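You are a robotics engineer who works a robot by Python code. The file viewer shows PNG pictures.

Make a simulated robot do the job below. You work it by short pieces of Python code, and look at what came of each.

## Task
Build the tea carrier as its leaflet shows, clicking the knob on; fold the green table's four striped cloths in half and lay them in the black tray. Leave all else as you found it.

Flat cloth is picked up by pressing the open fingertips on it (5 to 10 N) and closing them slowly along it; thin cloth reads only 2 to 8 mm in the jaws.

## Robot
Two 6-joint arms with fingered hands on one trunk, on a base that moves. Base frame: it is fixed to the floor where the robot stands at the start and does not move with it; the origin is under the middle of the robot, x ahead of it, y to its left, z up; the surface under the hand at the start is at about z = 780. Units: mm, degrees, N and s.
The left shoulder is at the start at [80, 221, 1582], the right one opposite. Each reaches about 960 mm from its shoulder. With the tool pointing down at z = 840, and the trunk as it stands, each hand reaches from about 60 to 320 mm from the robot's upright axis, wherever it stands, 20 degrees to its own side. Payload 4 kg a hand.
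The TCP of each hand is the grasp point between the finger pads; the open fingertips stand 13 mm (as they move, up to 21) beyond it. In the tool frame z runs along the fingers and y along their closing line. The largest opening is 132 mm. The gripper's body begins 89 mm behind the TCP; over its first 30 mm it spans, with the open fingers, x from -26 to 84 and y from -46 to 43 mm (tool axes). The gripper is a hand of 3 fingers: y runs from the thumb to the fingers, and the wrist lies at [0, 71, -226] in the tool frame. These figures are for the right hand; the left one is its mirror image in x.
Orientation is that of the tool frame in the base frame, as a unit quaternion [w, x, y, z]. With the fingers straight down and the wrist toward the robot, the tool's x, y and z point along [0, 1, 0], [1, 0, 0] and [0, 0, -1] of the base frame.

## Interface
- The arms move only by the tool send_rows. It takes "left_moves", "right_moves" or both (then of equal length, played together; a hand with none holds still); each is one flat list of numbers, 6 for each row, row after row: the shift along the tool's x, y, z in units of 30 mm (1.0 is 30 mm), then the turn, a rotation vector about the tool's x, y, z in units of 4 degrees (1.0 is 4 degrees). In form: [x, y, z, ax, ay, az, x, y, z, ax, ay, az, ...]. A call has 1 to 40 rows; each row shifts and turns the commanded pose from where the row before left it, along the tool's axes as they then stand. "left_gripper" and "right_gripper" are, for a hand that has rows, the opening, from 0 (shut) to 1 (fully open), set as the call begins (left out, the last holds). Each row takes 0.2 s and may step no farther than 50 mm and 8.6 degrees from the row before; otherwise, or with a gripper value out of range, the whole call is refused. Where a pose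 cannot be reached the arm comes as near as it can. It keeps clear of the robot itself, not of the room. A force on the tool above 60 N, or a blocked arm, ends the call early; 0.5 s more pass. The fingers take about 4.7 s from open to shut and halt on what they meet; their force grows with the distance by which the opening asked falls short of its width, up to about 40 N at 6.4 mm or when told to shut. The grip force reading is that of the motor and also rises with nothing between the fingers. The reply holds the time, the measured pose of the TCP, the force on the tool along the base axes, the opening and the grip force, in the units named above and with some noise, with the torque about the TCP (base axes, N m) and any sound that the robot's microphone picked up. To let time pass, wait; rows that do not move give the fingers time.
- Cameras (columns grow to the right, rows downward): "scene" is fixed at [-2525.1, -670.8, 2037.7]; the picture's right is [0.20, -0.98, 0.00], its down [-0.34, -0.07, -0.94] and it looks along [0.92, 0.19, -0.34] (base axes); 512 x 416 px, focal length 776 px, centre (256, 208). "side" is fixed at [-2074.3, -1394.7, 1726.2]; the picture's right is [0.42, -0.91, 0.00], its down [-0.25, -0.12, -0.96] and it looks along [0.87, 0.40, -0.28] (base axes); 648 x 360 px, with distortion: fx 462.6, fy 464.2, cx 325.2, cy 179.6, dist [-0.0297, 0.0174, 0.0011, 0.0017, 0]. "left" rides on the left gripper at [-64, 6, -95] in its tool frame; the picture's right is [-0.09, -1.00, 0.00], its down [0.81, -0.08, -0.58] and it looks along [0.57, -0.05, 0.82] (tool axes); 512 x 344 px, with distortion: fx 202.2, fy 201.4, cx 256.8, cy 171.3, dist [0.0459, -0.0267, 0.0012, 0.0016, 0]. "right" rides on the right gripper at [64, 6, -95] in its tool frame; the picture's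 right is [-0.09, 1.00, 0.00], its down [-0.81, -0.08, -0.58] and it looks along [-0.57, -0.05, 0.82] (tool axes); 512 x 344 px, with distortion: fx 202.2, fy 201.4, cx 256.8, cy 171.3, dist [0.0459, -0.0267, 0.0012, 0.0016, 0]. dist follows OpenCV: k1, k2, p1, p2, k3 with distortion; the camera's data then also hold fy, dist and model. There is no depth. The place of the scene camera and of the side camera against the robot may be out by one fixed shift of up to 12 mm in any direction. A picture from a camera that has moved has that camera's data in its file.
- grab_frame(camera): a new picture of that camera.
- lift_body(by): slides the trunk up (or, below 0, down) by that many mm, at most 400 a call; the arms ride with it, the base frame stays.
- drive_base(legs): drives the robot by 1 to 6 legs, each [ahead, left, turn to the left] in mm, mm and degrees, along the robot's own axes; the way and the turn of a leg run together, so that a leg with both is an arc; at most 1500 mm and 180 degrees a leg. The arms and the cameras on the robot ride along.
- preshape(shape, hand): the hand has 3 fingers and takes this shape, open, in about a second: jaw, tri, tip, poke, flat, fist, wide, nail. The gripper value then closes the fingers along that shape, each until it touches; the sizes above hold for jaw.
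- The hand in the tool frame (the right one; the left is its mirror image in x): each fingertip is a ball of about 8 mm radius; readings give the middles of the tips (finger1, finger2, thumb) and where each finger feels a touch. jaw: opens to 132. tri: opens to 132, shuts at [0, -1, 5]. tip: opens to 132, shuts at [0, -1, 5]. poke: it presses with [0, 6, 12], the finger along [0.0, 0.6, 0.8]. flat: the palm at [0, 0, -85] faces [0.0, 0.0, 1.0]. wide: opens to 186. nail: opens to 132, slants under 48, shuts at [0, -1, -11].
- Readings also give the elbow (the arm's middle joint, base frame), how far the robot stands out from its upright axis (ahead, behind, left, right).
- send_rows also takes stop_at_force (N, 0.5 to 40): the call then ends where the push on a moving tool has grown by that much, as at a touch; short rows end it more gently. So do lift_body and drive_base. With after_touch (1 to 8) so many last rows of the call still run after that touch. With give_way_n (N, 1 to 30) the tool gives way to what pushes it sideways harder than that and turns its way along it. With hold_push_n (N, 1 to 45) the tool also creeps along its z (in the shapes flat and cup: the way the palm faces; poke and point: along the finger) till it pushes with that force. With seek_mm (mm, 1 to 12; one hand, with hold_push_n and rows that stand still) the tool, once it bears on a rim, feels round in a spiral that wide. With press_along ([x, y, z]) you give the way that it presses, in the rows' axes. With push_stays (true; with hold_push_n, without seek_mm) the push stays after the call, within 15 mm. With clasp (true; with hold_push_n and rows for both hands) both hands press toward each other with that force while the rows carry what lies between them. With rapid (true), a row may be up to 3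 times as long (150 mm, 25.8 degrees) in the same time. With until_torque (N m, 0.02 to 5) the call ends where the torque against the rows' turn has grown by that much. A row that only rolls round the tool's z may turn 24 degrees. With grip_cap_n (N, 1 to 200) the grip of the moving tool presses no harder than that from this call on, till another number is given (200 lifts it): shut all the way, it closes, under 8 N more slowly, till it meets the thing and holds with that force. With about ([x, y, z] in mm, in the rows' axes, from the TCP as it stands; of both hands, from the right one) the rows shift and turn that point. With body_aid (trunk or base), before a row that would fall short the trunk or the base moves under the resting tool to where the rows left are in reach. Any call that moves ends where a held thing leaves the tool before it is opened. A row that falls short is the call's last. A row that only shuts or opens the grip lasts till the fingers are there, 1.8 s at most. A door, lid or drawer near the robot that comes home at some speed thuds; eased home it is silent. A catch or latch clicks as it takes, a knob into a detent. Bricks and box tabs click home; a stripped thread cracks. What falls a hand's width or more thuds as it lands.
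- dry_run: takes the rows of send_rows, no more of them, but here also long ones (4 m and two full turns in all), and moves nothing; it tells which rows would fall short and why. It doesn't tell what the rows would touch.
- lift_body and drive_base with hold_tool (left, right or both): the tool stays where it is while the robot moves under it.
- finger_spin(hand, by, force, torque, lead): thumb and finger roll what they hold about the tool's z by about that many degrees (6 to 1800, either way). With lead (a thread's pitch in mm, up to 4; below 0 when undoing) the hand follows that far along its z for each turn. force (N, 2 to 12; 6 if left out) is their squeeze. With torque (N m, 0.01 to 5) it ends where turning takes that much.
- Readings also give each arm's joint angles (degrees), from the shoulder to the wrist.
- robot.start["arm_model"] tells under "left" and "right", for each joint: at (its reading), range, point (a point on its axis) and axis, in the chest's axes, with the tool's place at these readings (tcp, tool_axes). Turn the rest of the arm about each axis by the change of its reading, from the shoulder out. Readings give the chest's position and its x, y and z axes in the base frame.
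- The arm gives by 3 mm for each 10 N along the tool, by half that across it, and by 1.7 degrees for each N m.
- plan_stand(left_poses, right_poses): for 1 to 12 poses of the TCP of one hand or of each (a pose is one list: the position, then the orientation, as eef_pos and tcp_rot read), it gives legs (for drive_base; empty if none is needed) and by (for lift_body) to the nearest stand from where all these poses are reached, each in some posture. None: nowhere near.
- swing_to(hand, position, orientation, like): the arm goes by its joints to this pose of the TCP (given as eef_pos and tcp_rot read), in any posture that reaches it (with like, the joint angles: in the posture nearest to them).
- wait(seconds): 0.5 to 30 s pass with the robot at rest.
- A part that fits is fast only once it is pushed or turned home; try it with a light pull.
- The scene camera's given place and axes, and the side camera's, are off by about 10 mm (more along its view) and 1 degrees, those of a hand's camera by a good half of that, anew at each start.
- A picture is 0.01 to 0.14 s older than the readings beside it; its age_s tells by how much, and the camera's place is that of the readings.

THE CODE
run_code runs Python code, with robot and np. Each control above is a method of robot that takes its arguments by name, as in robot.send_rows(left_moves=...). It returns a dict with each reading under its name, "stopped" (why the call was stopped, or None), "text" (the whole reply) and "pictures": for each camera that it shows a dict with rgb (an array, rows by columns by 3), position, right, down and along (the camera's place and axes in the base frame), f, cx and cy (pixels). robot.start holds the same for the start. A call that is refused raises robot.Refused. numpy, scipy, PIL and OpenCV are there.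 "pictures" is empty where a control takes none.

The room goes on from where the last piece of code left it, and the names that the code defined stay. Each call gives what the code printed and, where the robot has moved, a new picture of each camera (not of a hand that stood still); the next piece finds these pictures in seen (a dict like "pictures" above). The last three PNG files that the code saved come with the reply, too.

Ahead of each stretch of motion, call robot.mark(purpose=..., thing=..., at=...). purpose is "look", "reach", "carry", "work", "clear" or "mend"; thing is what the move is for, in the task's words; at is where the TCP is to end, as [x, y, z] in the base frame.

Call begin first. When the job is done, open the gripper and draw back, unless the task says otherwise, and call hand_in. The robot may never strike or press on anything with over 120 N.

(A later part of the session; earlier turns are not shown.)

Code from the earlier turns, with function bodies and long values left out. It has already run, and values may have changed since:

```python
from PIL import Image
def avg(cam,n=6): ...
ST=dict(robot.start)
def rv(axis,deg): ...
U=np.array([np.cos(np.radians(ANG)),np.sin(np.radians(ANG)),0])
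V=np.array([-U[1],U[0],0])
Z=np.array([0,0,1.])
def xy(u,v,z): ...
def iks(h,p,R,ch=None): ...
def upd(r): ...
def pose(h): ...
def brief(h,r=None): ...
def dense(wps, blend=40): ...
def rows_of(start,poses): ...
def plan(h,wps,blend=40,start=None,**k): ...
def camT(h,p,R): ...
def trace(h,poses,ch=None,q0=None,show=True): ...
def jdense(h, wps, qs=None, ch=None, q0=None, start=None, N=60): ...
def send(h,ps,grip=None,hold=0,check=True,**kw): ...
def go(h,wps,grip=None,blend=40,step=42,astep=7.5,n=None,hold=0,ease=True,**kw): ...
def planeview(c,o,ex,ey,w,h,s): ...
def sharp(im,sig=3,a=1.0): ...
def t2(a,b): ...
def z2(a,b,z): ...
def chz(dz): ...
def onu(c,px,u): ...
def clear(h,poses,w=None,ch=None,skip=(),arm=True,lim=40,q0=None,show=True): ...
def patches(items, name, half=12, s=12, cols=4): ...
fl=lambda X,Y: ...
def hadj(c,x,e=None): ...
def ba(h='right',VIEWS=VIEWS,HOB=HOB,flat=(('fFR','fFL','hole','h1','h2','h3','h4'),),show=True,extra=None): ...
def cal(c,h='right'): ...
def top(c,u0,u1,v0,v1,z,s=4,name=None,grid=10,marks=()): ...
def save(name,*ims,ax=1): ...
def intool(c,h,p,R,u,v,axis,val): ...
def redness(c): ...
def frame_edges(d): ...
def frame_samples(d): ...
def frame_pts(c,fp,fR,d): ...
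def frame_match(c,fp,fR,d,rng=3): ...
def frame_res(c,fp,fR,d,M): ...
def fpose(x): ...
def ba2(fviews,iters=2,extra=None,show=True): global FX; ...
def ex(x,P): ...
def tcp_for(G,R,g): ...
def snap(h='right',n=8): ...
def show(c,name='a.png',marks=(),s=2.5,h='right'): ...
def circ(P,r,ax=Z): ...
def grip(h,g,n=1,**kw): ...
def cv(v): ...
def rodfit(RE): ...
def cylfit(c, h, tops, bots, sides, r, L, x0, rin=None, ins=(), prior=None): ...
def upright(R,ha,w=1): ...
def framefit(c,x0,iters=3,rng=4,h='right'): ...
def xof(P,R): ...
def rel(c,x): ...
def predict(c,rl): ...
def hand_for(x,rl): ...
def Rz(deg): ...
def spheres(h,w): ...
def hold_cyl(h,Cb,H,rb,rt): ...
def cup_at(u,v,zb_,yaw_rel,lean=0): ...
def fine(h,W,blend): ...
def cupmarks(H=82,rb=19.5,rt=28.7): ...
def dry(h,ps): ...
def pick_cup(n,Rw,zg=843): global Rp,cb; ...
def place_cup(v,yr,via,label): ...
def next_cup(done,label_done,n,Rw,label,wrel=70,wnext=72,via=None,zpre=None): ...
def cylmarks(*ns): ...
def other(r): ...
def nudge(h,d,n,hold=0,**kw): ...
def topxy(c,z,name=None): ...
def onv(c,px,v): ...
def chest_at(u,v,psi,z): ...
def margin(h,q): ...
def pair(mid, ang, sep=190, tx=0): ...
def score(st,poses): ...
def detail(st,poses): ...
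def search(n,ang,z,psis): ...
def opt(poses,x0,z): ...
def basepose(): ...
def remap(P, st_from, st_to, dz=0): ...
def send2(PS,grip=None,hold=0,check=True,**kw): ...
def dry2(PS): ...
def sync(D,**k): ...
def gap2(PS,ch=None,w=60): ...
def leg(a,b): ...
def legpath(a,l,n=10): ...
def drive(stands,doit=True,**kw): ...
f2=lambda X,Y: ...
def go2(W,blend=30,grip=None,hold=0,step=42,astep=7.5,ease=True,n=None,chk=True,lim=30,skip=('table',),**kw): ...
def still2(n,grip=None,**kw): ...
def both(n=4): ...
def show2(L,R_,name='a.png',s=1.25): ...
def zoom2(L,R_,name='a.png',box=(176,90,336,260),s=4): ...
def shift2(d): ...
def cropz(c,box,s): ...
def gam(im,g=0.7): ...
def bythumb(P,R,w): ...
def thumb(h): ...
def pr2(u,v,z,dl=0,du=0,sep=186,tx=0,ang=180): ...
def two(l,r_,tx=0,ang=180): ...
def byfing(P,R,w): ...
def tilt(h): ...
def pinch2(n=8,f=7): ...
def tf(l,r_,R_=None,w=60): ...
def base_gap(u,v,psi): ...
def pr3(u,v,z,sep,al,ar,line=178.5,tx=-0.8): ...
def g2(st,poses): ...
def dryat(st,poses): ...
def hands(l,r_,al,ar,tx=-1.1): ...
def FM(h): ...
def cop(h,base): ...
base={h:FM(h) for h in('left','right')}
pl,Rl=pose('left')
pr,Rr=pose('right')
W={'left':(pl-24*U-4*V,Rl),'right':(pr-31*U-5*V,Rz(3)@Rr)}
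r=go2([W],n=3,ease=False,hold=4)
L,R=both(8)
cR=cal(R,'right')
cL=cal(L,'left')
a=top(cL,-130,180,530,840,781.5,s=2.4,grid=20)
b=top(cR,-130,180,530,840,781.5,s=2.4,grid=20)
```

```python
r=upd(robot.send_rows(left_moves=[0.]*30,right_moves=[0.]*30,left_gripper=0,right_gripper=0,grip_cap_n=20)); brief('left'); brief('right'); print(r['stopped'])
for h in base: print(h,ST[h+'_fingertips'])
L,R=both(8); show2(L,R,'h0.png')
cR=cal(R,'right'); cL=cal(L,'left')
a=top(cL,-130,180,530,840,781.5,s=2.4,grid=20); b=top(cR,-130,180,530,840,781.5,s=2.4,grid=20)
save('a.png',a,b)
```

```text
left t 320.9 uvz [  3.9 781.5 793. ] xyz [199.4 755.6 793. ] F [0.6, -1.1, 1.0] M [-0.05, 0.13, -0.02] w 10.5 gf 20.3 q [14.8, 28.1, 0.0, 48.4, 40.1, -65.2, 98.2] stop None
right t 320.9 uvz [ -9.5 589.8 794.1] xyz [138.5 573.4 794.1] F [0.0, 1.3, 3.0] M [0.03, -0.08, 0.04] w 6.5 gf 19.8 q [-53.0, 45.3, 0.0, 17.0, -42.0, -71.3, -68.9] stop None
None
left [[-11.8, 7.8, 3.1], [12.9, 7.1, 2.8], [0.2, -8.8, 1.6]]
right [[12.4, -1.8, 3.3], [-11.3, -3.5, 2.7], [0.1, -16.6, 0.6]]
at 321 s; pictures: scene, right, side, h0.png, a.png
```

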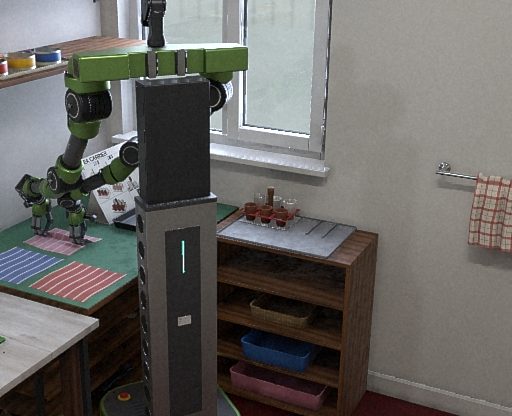

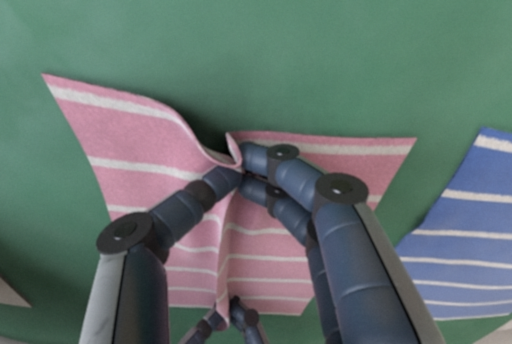

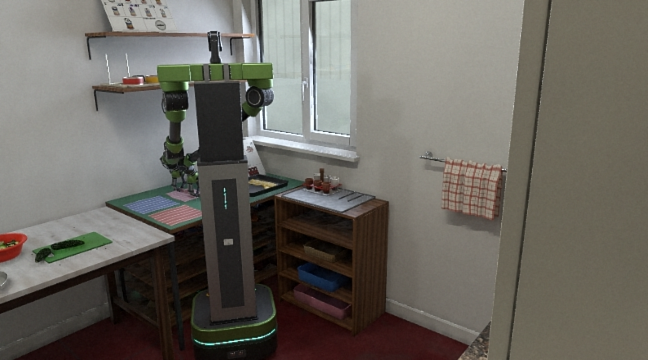

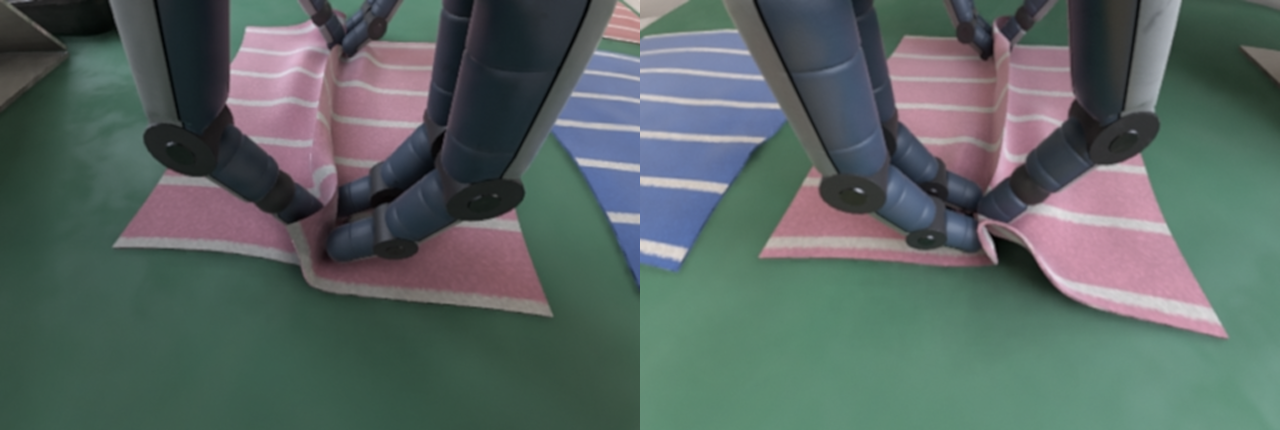

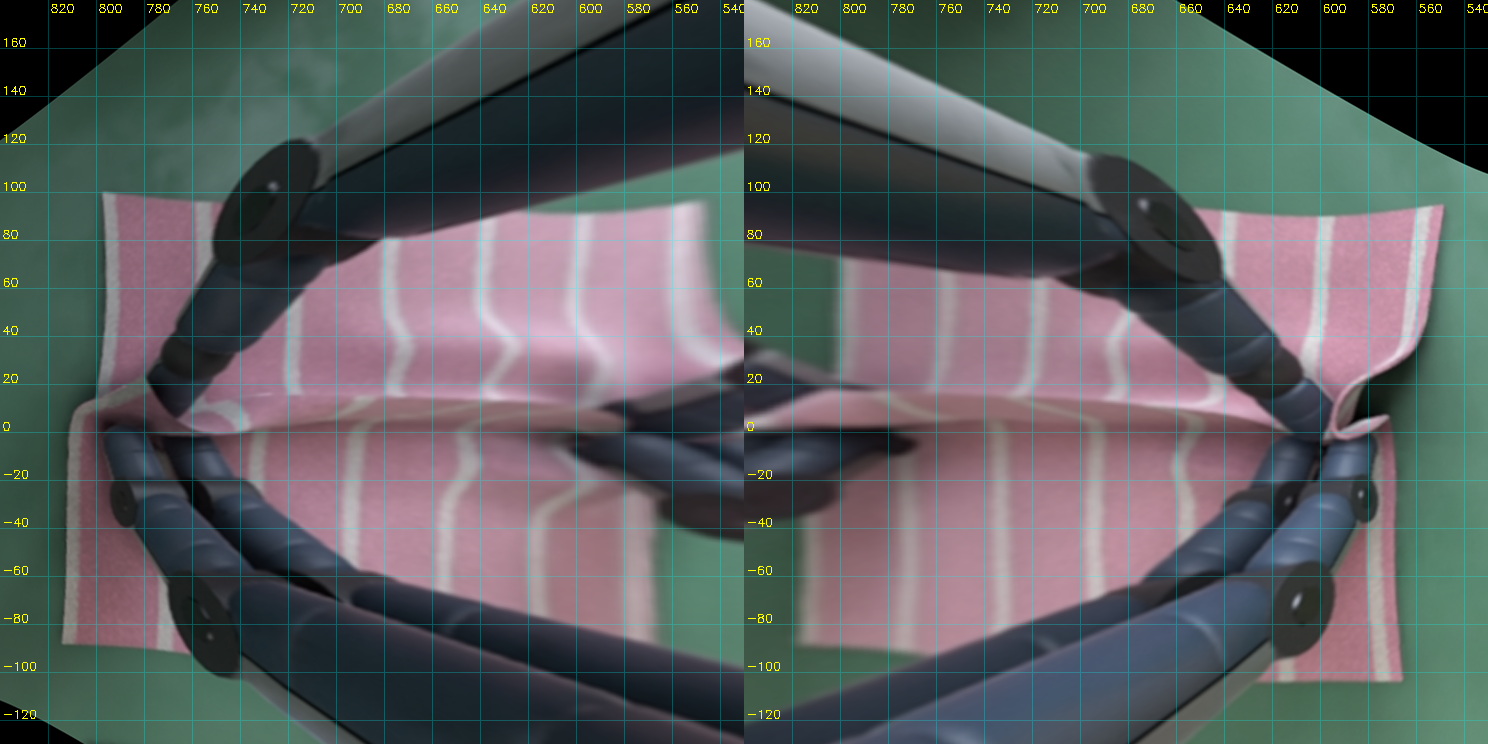

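```python
pl,Rl=pose('left'); pr,Rr=pose('right')
W=[{'left':(pl+20*Z,Rl),'right':(pr+19*Z,Rr)},{'left':(pl+62*Z-8*V+3*U,Rl),'right':(pr+61*Z-8*V+5*U,Rr)}]
robot.mark(purpose='work',thing='pink striped cloth: lift it by the midline so it folds',at=[float(x) for x in W[-1]['right'][0]])
r=go2(W,blend=15,step=16)
print(r['stopped'])
L,R=both(6); show2(L,R,'h0.png')
cR=cal(R,'right'); cL=cal(L,'left')
a=top(cL,-130,180,530,840,781.5,s=2.4,grid=20); b=top(cR,-130,180,530,840,781.5,s=2.4,grid=20)
save('a.png',a,b)
```

```text
n 6 ikerr 0.0 {} ('qmin', array([ 14.,  24.,  49.,  37., -75.,  99.]), 'qmax', array([ 15.,  28.,  65.,  40., -66., 107.]))
n 6 ikerr 0.0 {} ('qmin', array([-53.,  32.,  24., -41., -88., -84.]), 'qmax', array([-52.,  42.,  52., -39., -74., -72.]))
Traceback (most recent call last):
  File "code164", line 4, in <module>
    r=go2(W,blend=15,step=16)
  File "code92", line 8, in go2
    return send2(PS,grip,hold,**kw)
  File "code87", line 11, in send2
    t=robot.dry_run(**a)['text']; assert 'short' not in t,t
                                         ^^^^^^^^^^^^^^^^
AssertionError: right hand would fall short: row 2, 3, 4, 5 (row 2: the arm would meet the other arm; short by 12.0 mm and 0.0 degrees; the last pose is in reach with the trunk moved by -50.0 mm; with body_aid the robot looks for a place from which the rows are in reach)
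left fingertips at the last pose, as now bent (base frame): [[196.0, 761.0, 852.0], [190.0, 737.0, 852.0], [209.0, 745.0, 854.0]]
right fingertips at the last pose, as now bent (base frame): [[142.0, 551.0, 852.0], [146.0, 574.0, 852.0], [157.0, 562.0, 854.0]]
at 321 s; pictures: scene, side
```

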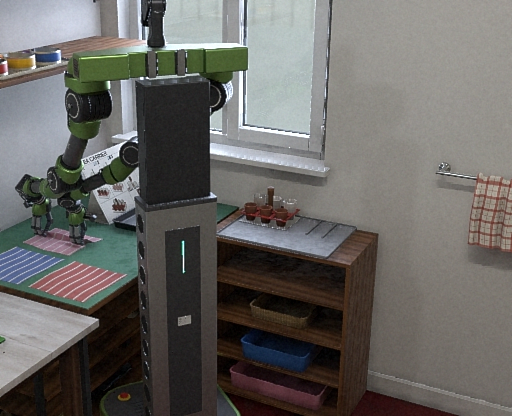

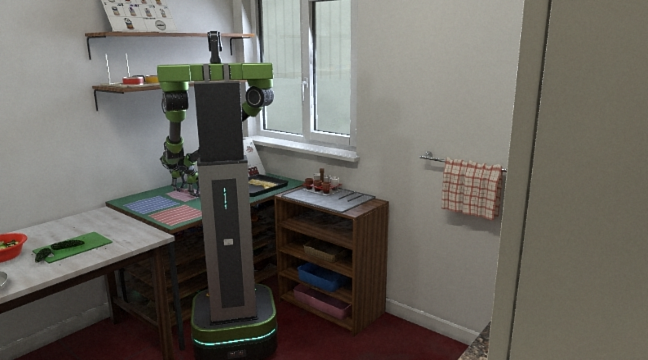

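```python
pl,Rl=pose('left'); pr,Rr=pose('right')
def tryW(W,blend=15,step=16):
    D={h:dense([pose(h)]+[w[h] for w in W],blend) for h in('left','right')}; PS=sync(D,step=step)
    t=robot.dry_run(**{h+'_moves':rows_of(pose(h),PS[h]) for h in PS})['text']
    return gap2(PS,w=10),('ok' if 'short' not in t else t[:120])
def mk(dul,dur,dv,dz,yl=0,yr=0): return {'left':(pl+dul*U+dv*V+dz*Z,Rz(yl)@Rl),'right':(pr+dur*U+dv*V+dz*Z,Rz(yr)@Rr)}
cands={'a':[mk(8,16,-2,16),mk(25,42,-12,62)],'b':[mk(5,18,-2,16),mk(15,45,-12,62,3,5)],'c':[mk(0,14,-2,16),mk(5,45,-15,62,5,8)]}
for k,W in cands.items(): print(k,tryW(W))
```

```text
a (13, 'ok')
b (14, 'ok')
c (14, 'ok')
at 321 s; pictures: scene, side
```

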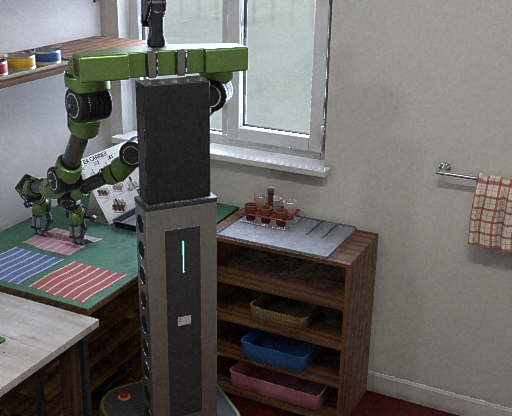

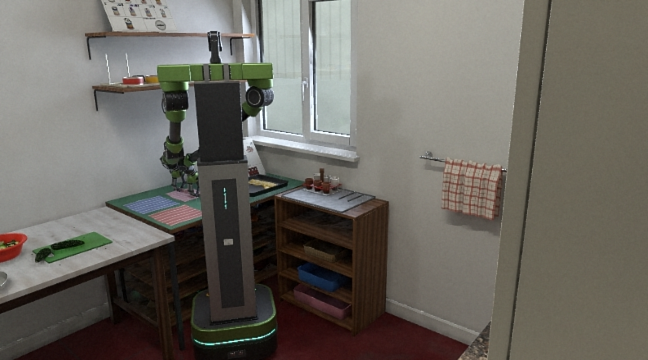

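```python
r=go2(cands['a'],blend=15,step=16)
print(r['stopped'])
L,R=both(6); show2(L,R,'h0.png')
cR=cal(R,'right'); cL=cal(L,'left')
a=top(cL,-130,180,530,840,781.5,s=2.4,grid=20); b=top(cR,-130,180,530,840,781.5,s=2.4,grid=20)
save('a.png',a,b)
```

```text
n 7 ikerr 0.0 {} ('qmin', array([ 12.,  25.,  48.,  37., -73.,  99.]), 'qmax', array([ 14.,  28.,  63.,  40., -65., 109.]))
n 7 ikerr 0.0 {} ('qmin', array([-52.,  30.,  24., -41., -87., -88.]), 'qmax', array([-49.,  42.,  56., -39., -74., -72.]))
left t 322.8 uvz [ 28.8 769.4 854.2] xyz [220.5 737.7 854.2] F [-0.7, -1.3, -0.2] M [0.02, -0.05, -0.02] w 10.5 gf 20.1 q [11.8, 24.8, 0.0, 64.1, 36.6, -73.2, 108.9] stop None
right t 322.8 uvz [ 32.3 576.4 855.9] xyz [175.6 550.  855.9] F [0.1, 1.7, 0.6] M [-0.08, 0.0, 0.01] w 4.8 gf 19.8 q [-49.2, 29.3, 0.0, 57.1, -39.5, -87.3, -87.7] stop None
None
at 323 s; pictures: scene, right, left, side, h0.png, a.png
```

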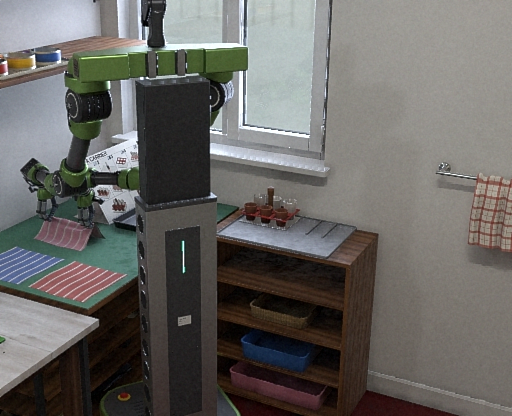

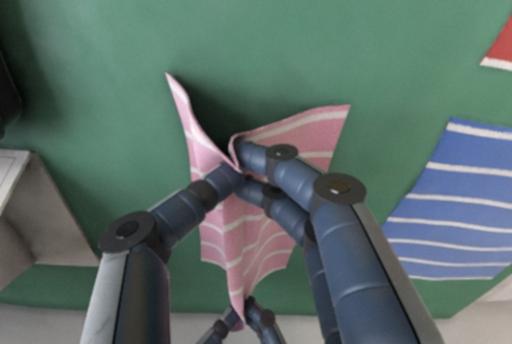

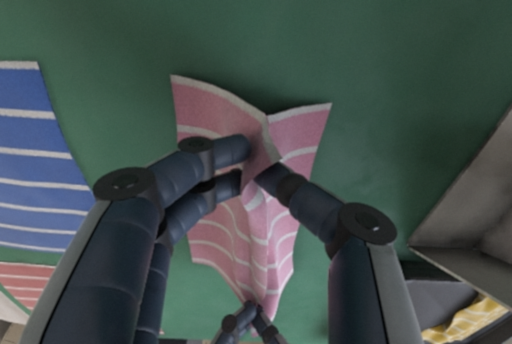

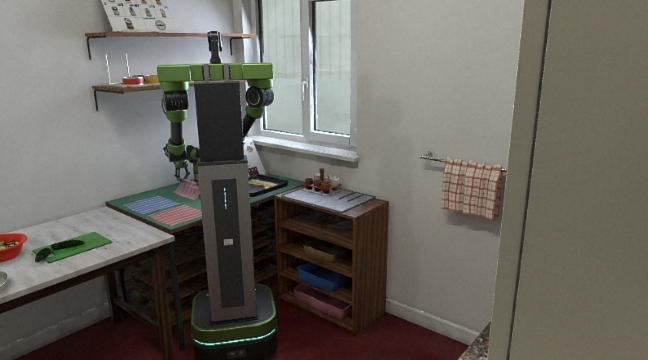

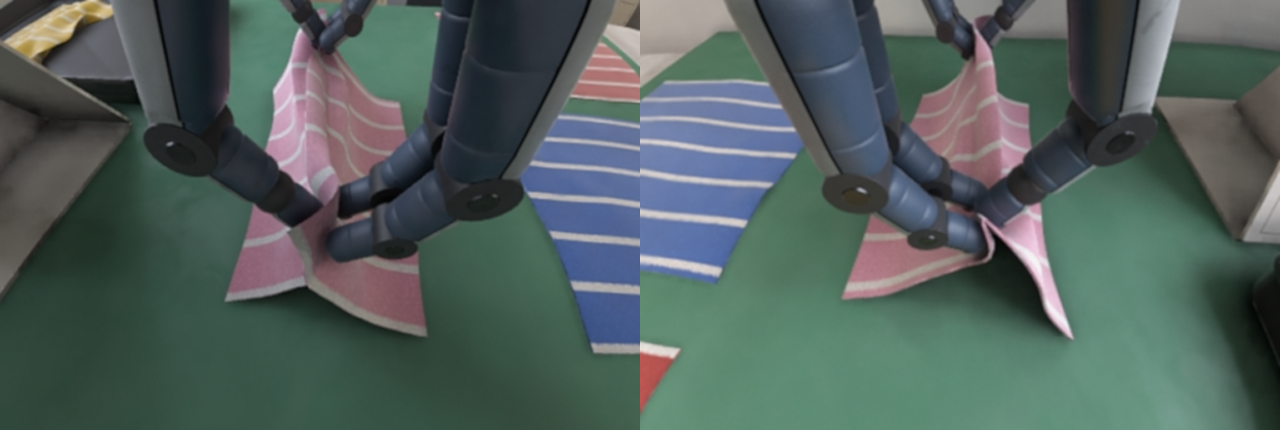

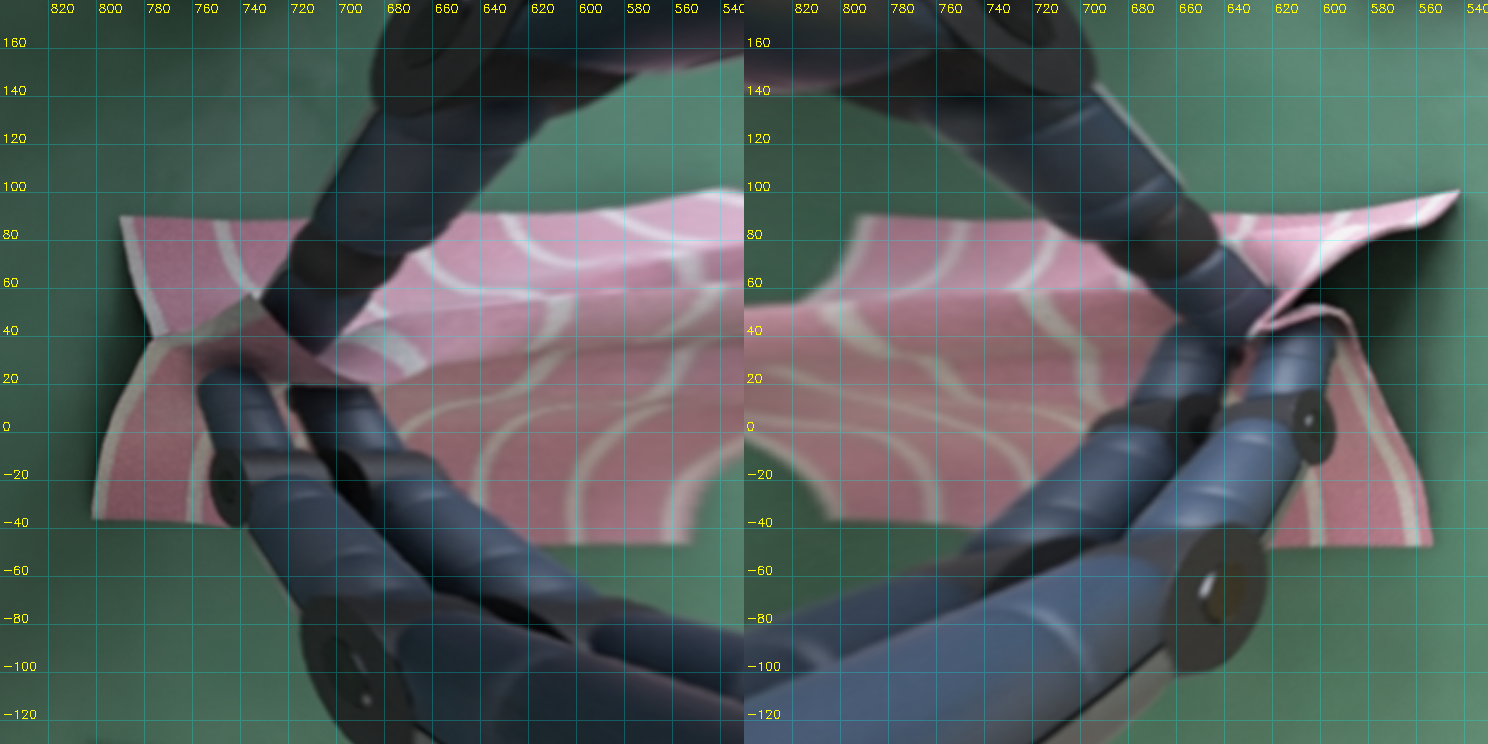

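```python
G0={h:pose(h) for h in('left','right')}
def rigid(mid,line,tx=0,dsep=0,G=None):
    # both hands moved as one body; line: heading of the fold's normal, as ang in pair
    G=G0 if G is None else G
    m=(G['left'][0]+G['right'][0])/2; d=G['left'][0]-G['right'][0]; a0=np.degrees(np.arctan2(d@V,d@U))+90
    M=Rz(line-a0); ax=M@d/np.linalg.norm(d); T=rv(-ax,tx)@M
    return {h:(mid+T@(G[h][0]-m)*(1+dsep/np.linalg.norm(d)),T@G[h][1]) for h in G}
P=rigid(xy(70,530,945),182,10); print('tilt check',-np.degrees(np.arcsin(P['left'][1][2,1])))
W=[rigid(xy(36,665,895),182,0,-1),rigid(xy(48,620,935),182,0,-1),rigid(xy(70,530,945),182,0,-1)]
print(tryW(W,40,30))
TB=(-80,10,45)
print(score((*TB,1452),[rigid(xy(385,440,940),180),rigid(xy(262,440,820),180,10)]))
robot.mark(purpose='carry',thing='pink striped cloth to the black tray',at=[float(x) for x in rigid(xy(265,440,820),180)['right'][0]])
r=go2(W,blend=40,step=30)
L,R=both(6); show2(L,R,'h0.png')
S=avg('scene',8); Image.fromarray(cropz(S,(60,165,150,250),9)).save('b.png')
drive([TB],doit=False)
```

```text
tilt check 9.214567033740297
(16, 'ok')
30.468647152037974
n 8 ikerr 0.0 {} ('qmin', array([ -2.,  10.,  67.,  29., -84., 111.]), 'qmax', array([ 11.,  25., 101.,  36., -75., 133.]))
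n 8 ikerr 0.0 {} ('qmin', array([ -49.,    6.,   61.,  -41., -105., -106.]), 'qmax', array([-47.,  28., 106., -39., -89., -90.]))
left t 325.6 uvz [ 66.2 625.3 944.6] xyz [220.7 588.8 944.6] F [0.4, -0.5, -0.5] M [-0.06, 0.1, -0.01] w 10.5 gf 20.1 q [-1.2, 9.3, 0.0, 101.3, 29.5, -84.0, 132.7] stop None
right t 325.6 uvz [ 74.2 433.4 945.7] xyz [180.3 401.  945.7] F [-0.6, 1.9, 0.4] M [-0.15, -0.08, -0.01] w 4.8 gf 20.0 q [-47.4, 5.7, 0.0, 105.9, -41.0, -104.9, -106.1] stop None
legs [[-12.5, -105.8, -7.0]] base gap 30
n 10 ikerr 0 {} 
n 10 ikerr 0 {}
at 327 s; pictures: scene, right, left, side, h0.png, b.png
```

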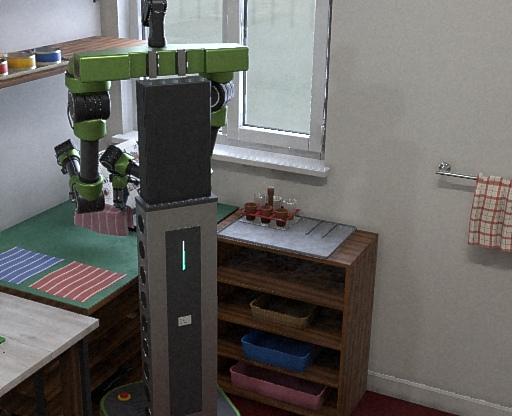

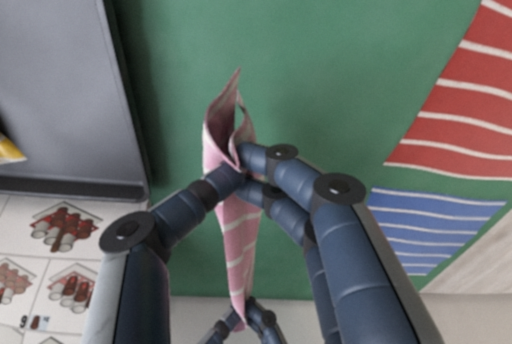

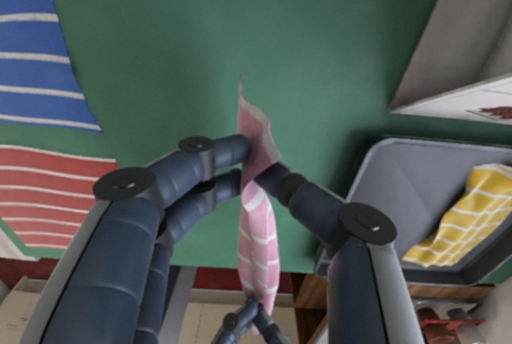

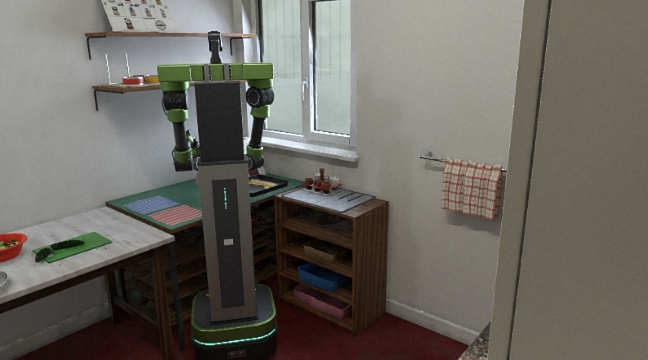

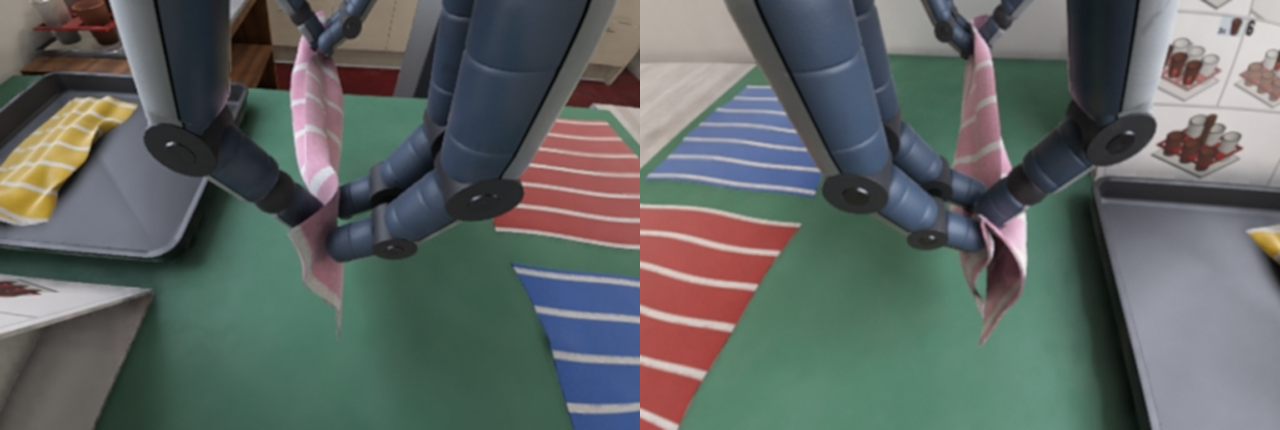

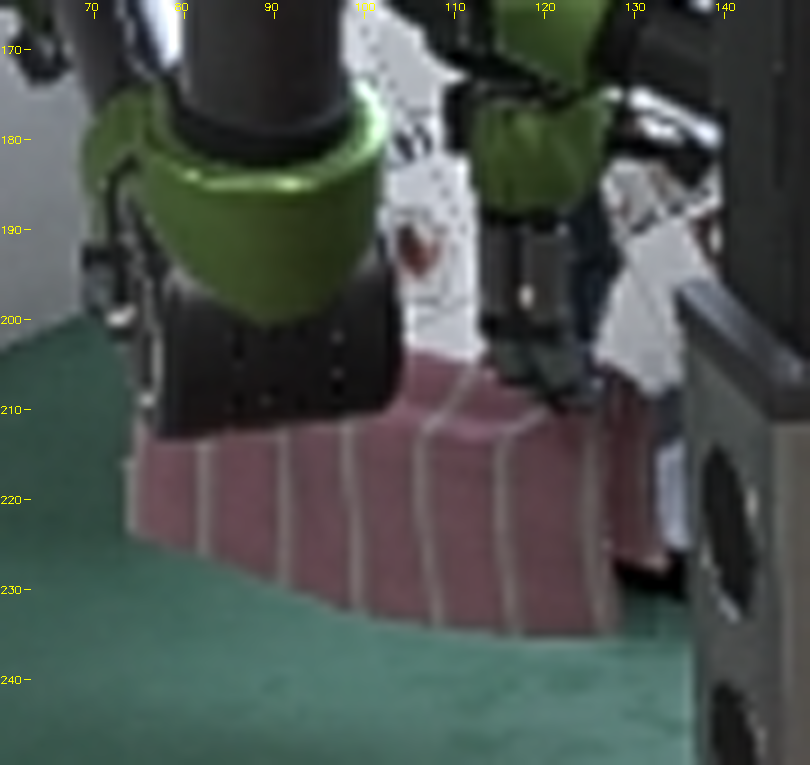

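```python
drive([TB])
W=[rigid(xy(290,436,950),178,0,-1),rigid(xy(386,440,935),180,0,-1),rigid(xy(378,440,898),180,0,-1),rigid(xy(352,440,876),180,2,-1),rigid(xy(322,440,852),180,6,-1)]
print(tryW(W,25,24))
r=go2(W,blend=25,step=24)
L,R=both(6); show2(L,R,'h0.png')
cR=cal(R,'right'); cL=cal(L,'left')
a=top(cL,220,540,270,610,785,s=2.2,grid=20); b=top(cR,220,540,270,610,785,s=2.2,grid=20)
save('b.png',a,b)
```

```text
legs [[-12.5, -105.8, -7.0]] base gap 30
n 10 ikerr 0 {} 
n 10 ikerr 0 {} 
base [-76.6  11.3  44.7] ['stops so far: 1']
left t 328.8 uvz [202.1 515.  944.3] xyz [324.6 448.  944.3] F [-0.4, -1.3, -0.4] M [0.09, -0.04, 0.02] w 10.5 gf 20.1 q [-1.2, 9.3, 0.0, 101.3, 29.5, -84.0, 132.7] stop None
right t 328.8 uvz [185.6 323.7 945.4] xyz [260.7 266.9 945.4] F [0.7, 1.5, 1.1] M [-0.07, 0.08, 0.0] w 4.8 gf 19.9 q [-47.4, 5.7, 0.0, 105.8, -41.0, -104.9, -106.1] stop None
(63, 'ok')
n 15 ikerr 0.0 {} ('qmin', array([-12.,  11.,  57.,  23., -83., 129.]), 'qmax', array([ -2.,  34.,  99.,  33., -55., 141.]))
n 15 ikerr 0.0 {} ('qmin', array([ -45.,    6.,   86.,  -42., -104., -126.]), 'qmax', array([ -22.,   13.,  105.,  -32.,  -77., -108.]))
left t 334.6 uvz [322.7 535.2 851.6] xyz [446.4 437.4 851.6] F [-0.2, -1.0, -0.4] M [0.06, -0.03, 0.03] w 10.2 gf 20.0 q [-7.4, 21.5, 0.0, 67.2, 32.8, -55.4, 129.1] stop None
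right t 334.6 uvz [322.5 343.9 853. ] xyz [398.3 252.2 853. ] F [0.0, 0.7, 0.2] M [0.0, 0.02, 0.03] w 4.8 gf 19.8 q [-32.1, 7.9, 0.0, 86.3, -42.2, -77.7, -110.4] stop None
at 335 s; pictures: scene, right, left, side, h0.png, b.png
```

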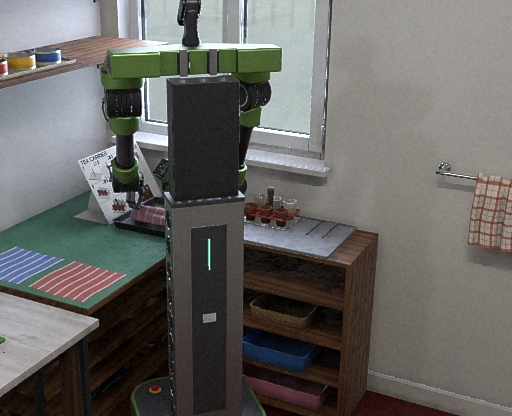

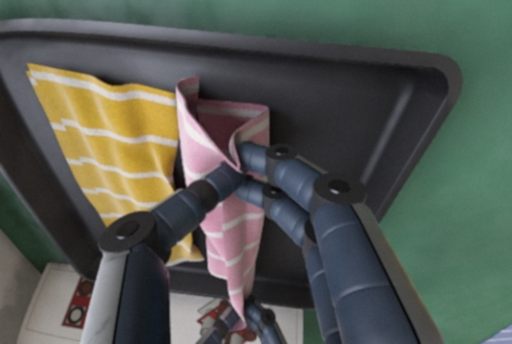

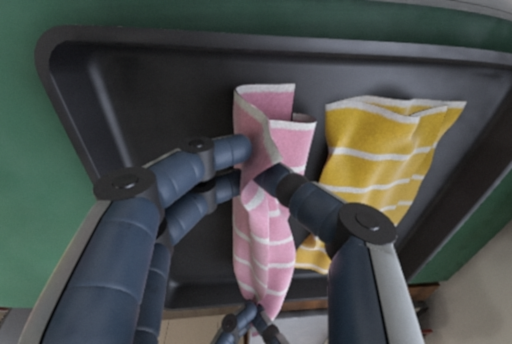

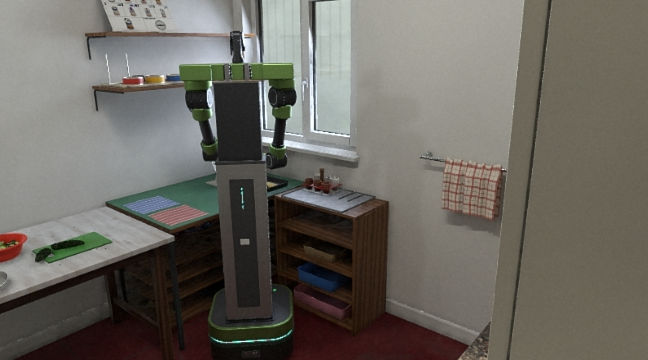

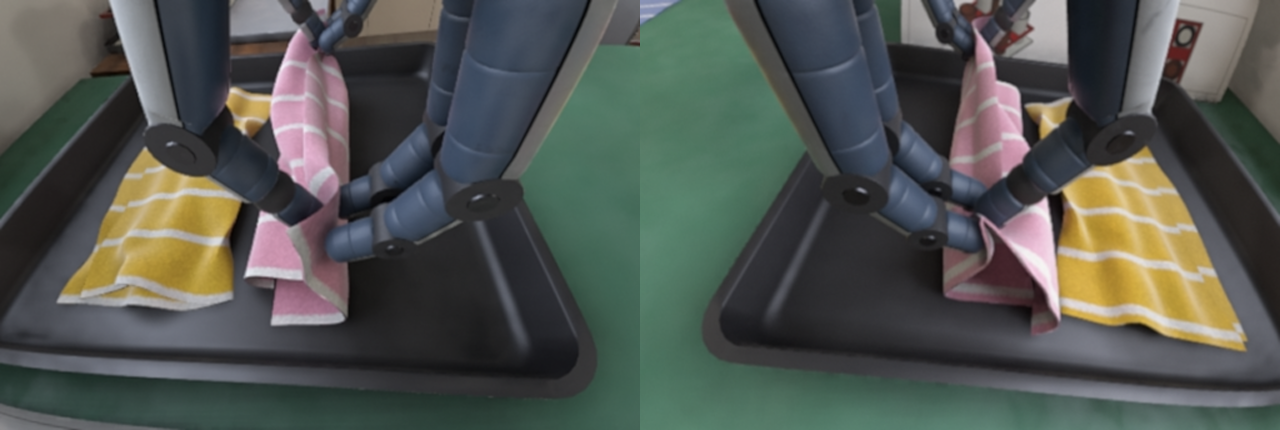

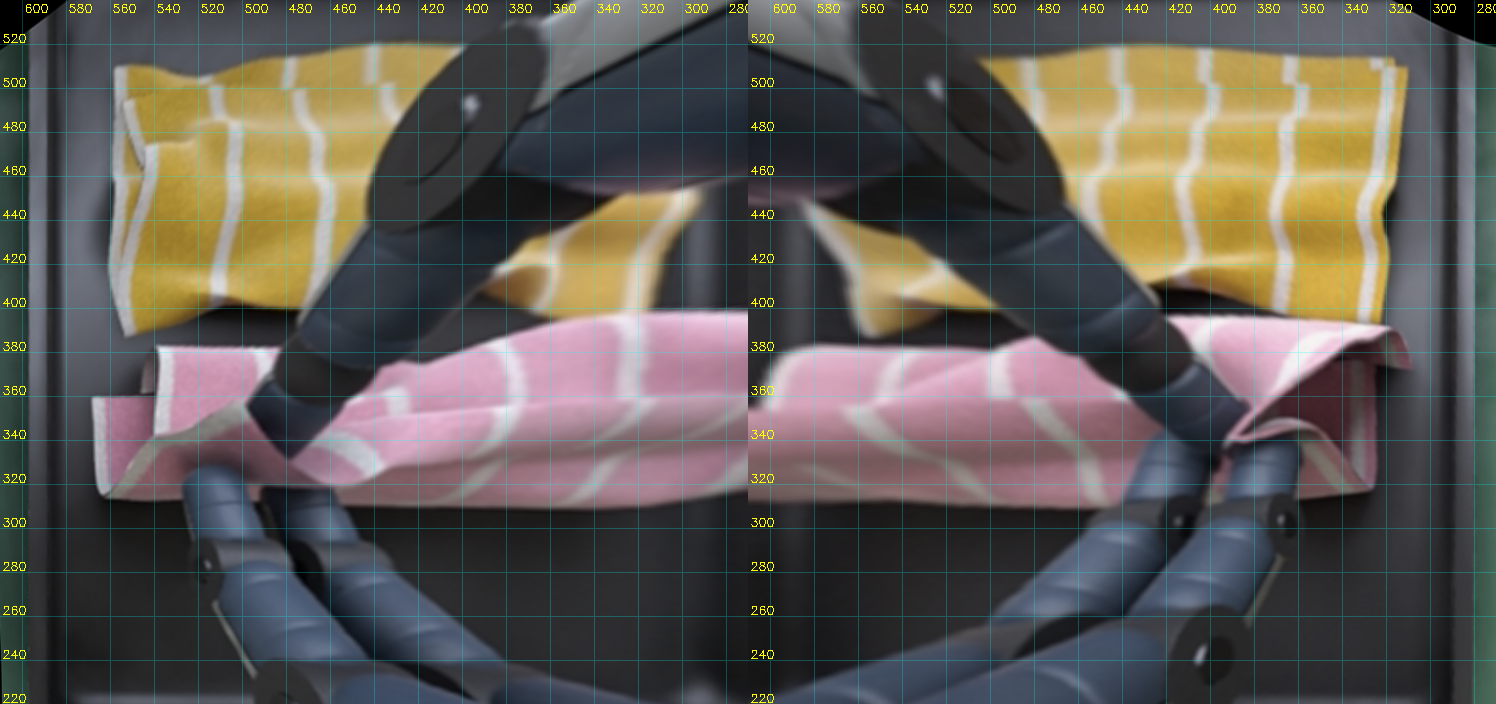

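```python
robot.mark(purpose='mend',thing='pink striped cloth: free its curled edge and lay it again',at=[float(x) for x in rigid(xy(335,440,868),180)['right'][0]])
W=[rigid(xy(362,440,897),180,4,-1),rigid(xy(405,440,934),180,4,-1),rigid(xy(418,440,930),180,6,-1),rigid(xy(385,440,906),180,8,-1),rigid(xy(356,440,888),180,8,-1),rigid(xy(334,440,870),180,8,-1)]
r=go2(W,blend=12,step=18)
L,R=both(6); show2(L,R,'h0.png')
cR=cal(R,'right'); cL=cal(L,'left')
a=top(cL,280,540,270,610,785,s=2.2,grid=20); b=top(cR,280,540,270,610,785,s=2.2,grid=20)
save('b.png',a,b)
```

```text
n 15 ikerr 0.0 {} ('qmin', array([-13.,  22.,  57.,  27., -59., 130.]), 'qmax', array([ -8.,  36.,  68.,  34., -55., 139.]))
n 15 ikerr 0.0 {} ('qmin', array([ -31.,    8.,   87.,  -44.,  -81., -127.]), 'qmax', array([ -21.,   14.,   92.,  -36.,  -78., -112.]))
left t 338.1 uvz [334.1 536.7 869.4] xyz [457.8 436.  869.4] F [-0.1, -1.6, 0.0] M [0.13, 0.02, 0.03] w 10.2 gf 20.3 q [-7.4, 21.9, 0.0, 69.0, 34.0, -55.7, 129.9] stop None
right t 338.1 uvz [334.  344.3 871.6] xyz [409.6 249.7 871.6] F [0.2, 1.6, 1.2] M [-0.07, 0.09, 0.0] w 4.8 gf 20.1 q [-31.8, 7.9, 0.0, 88.7, -44.3, -78.5, -112.0] stop None
at 339 s; pictures: scene, right, left, side, h0.png, b.png
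```

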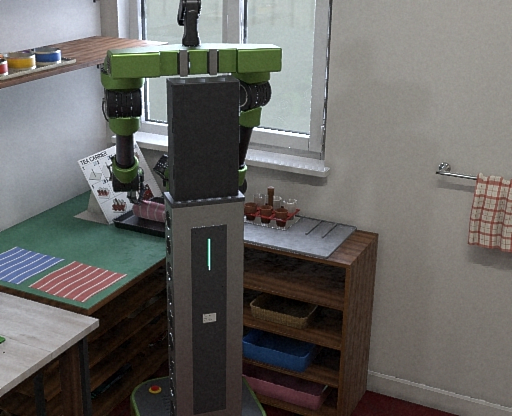

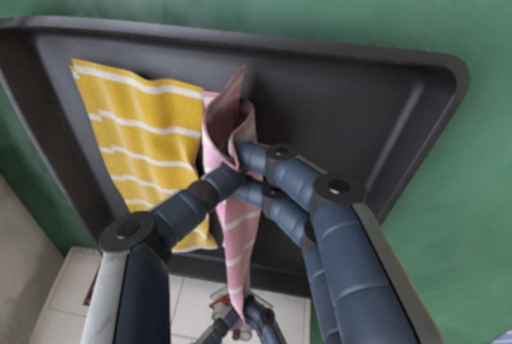

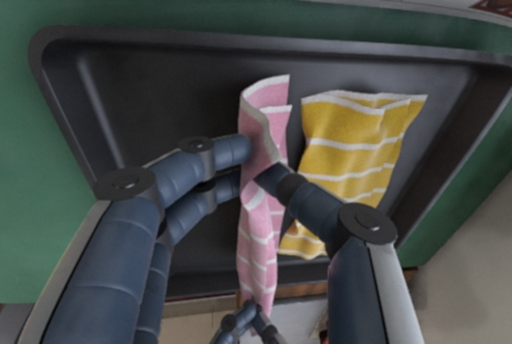

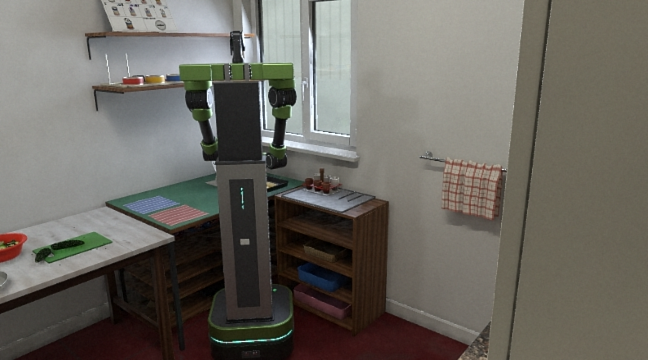

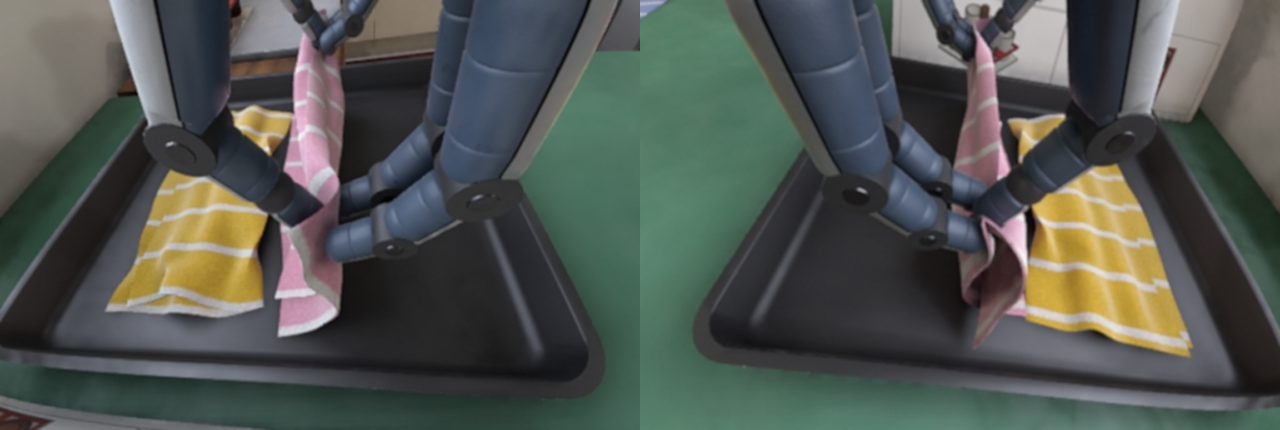

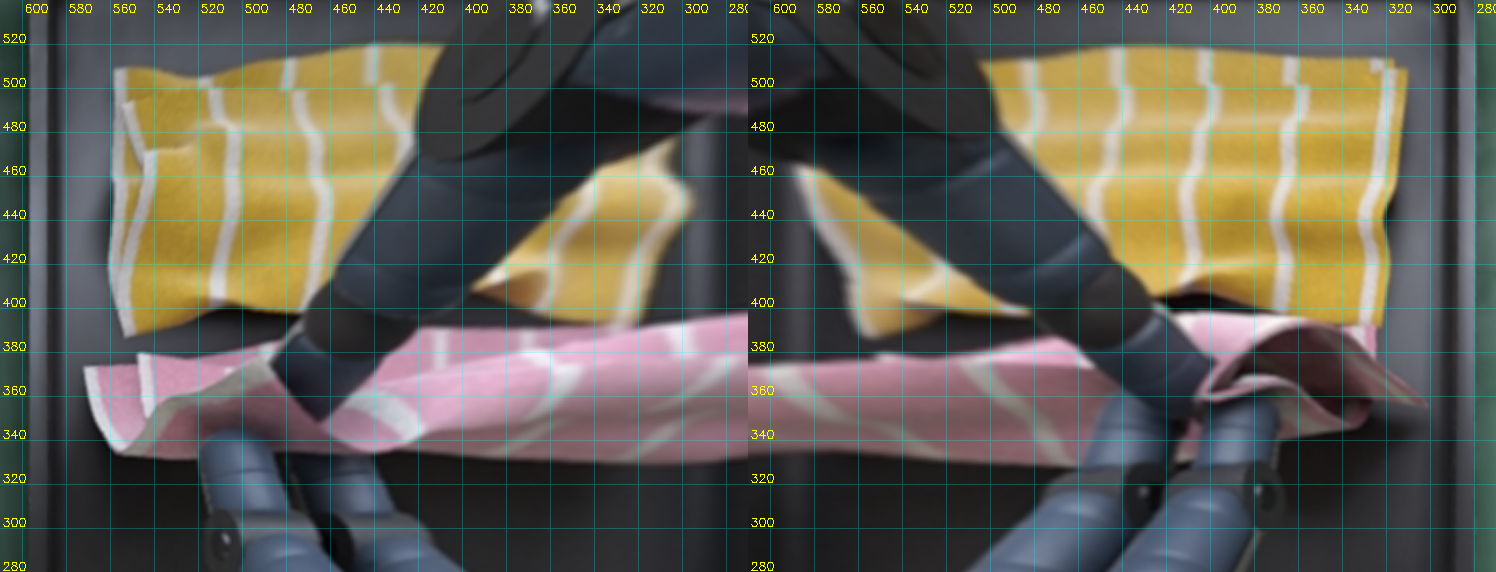

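```python
def yawed(W,h,a): W=dict(W); W[h]=(W[h][0],Rz(a)@W[h][1]); return W
W=[yawed(rigid(xy(318,442,864),180,12,-1),'right',6),yawed(rigid(xy(300,443,848),180,14,-1),'right',10)]
r=go2(W,blend=12,step=14)
L,R=both(6); show2(L,R,'h0.png')
cR=cal(R,'right'); cL=cal(L,'left')
a=top(cL,240,500,270,610,785,s=2.2,grid=20); b=top(cR,240,500,270,610,785,s=2.2,grid=20)
save('b.png',a,b)
```

```text
n 5 ikerr 0.0 {} ('qmin', array([ -7.,  16.,  69.,  36., -55., 120.]), 'qmax', array([ -3.,  21.,  72.,  43., -52., 128.]))
n 5 ikerr 0.0 {} ('qmin', array([ -38.,    4.,   87.,  -50.,  -77., -112.]), 'qmax', array([ -33.,    7.,   89.,  -45.,  -71., -110.]))
left t 340.1 uvz [299.9 539.1 846.7] xyz [425.3 446.8 846.7] F [0.0, -1.2, -0.2] M [0.12, 0.01, 0.05] w 9.9 gf 20.4 q [-3.4, 15.4, 0.0, 72.9, 42.5, -52.8, 120.6] stop None
right t 340.1 uvz [299.6 346.9 848.9] xyz [376.9 260.8 848.9] F [0.6, 1.5, 1.3] M [-0.14, 0.19, -0.05] w 4.8 gf 19.8 q [-38.2, 4.0, 0.0, 87.9, -49.8, -71.5, -110.3] stop None
at 340 s; pictures: scene, right, left, side, h0.png, b.png
```

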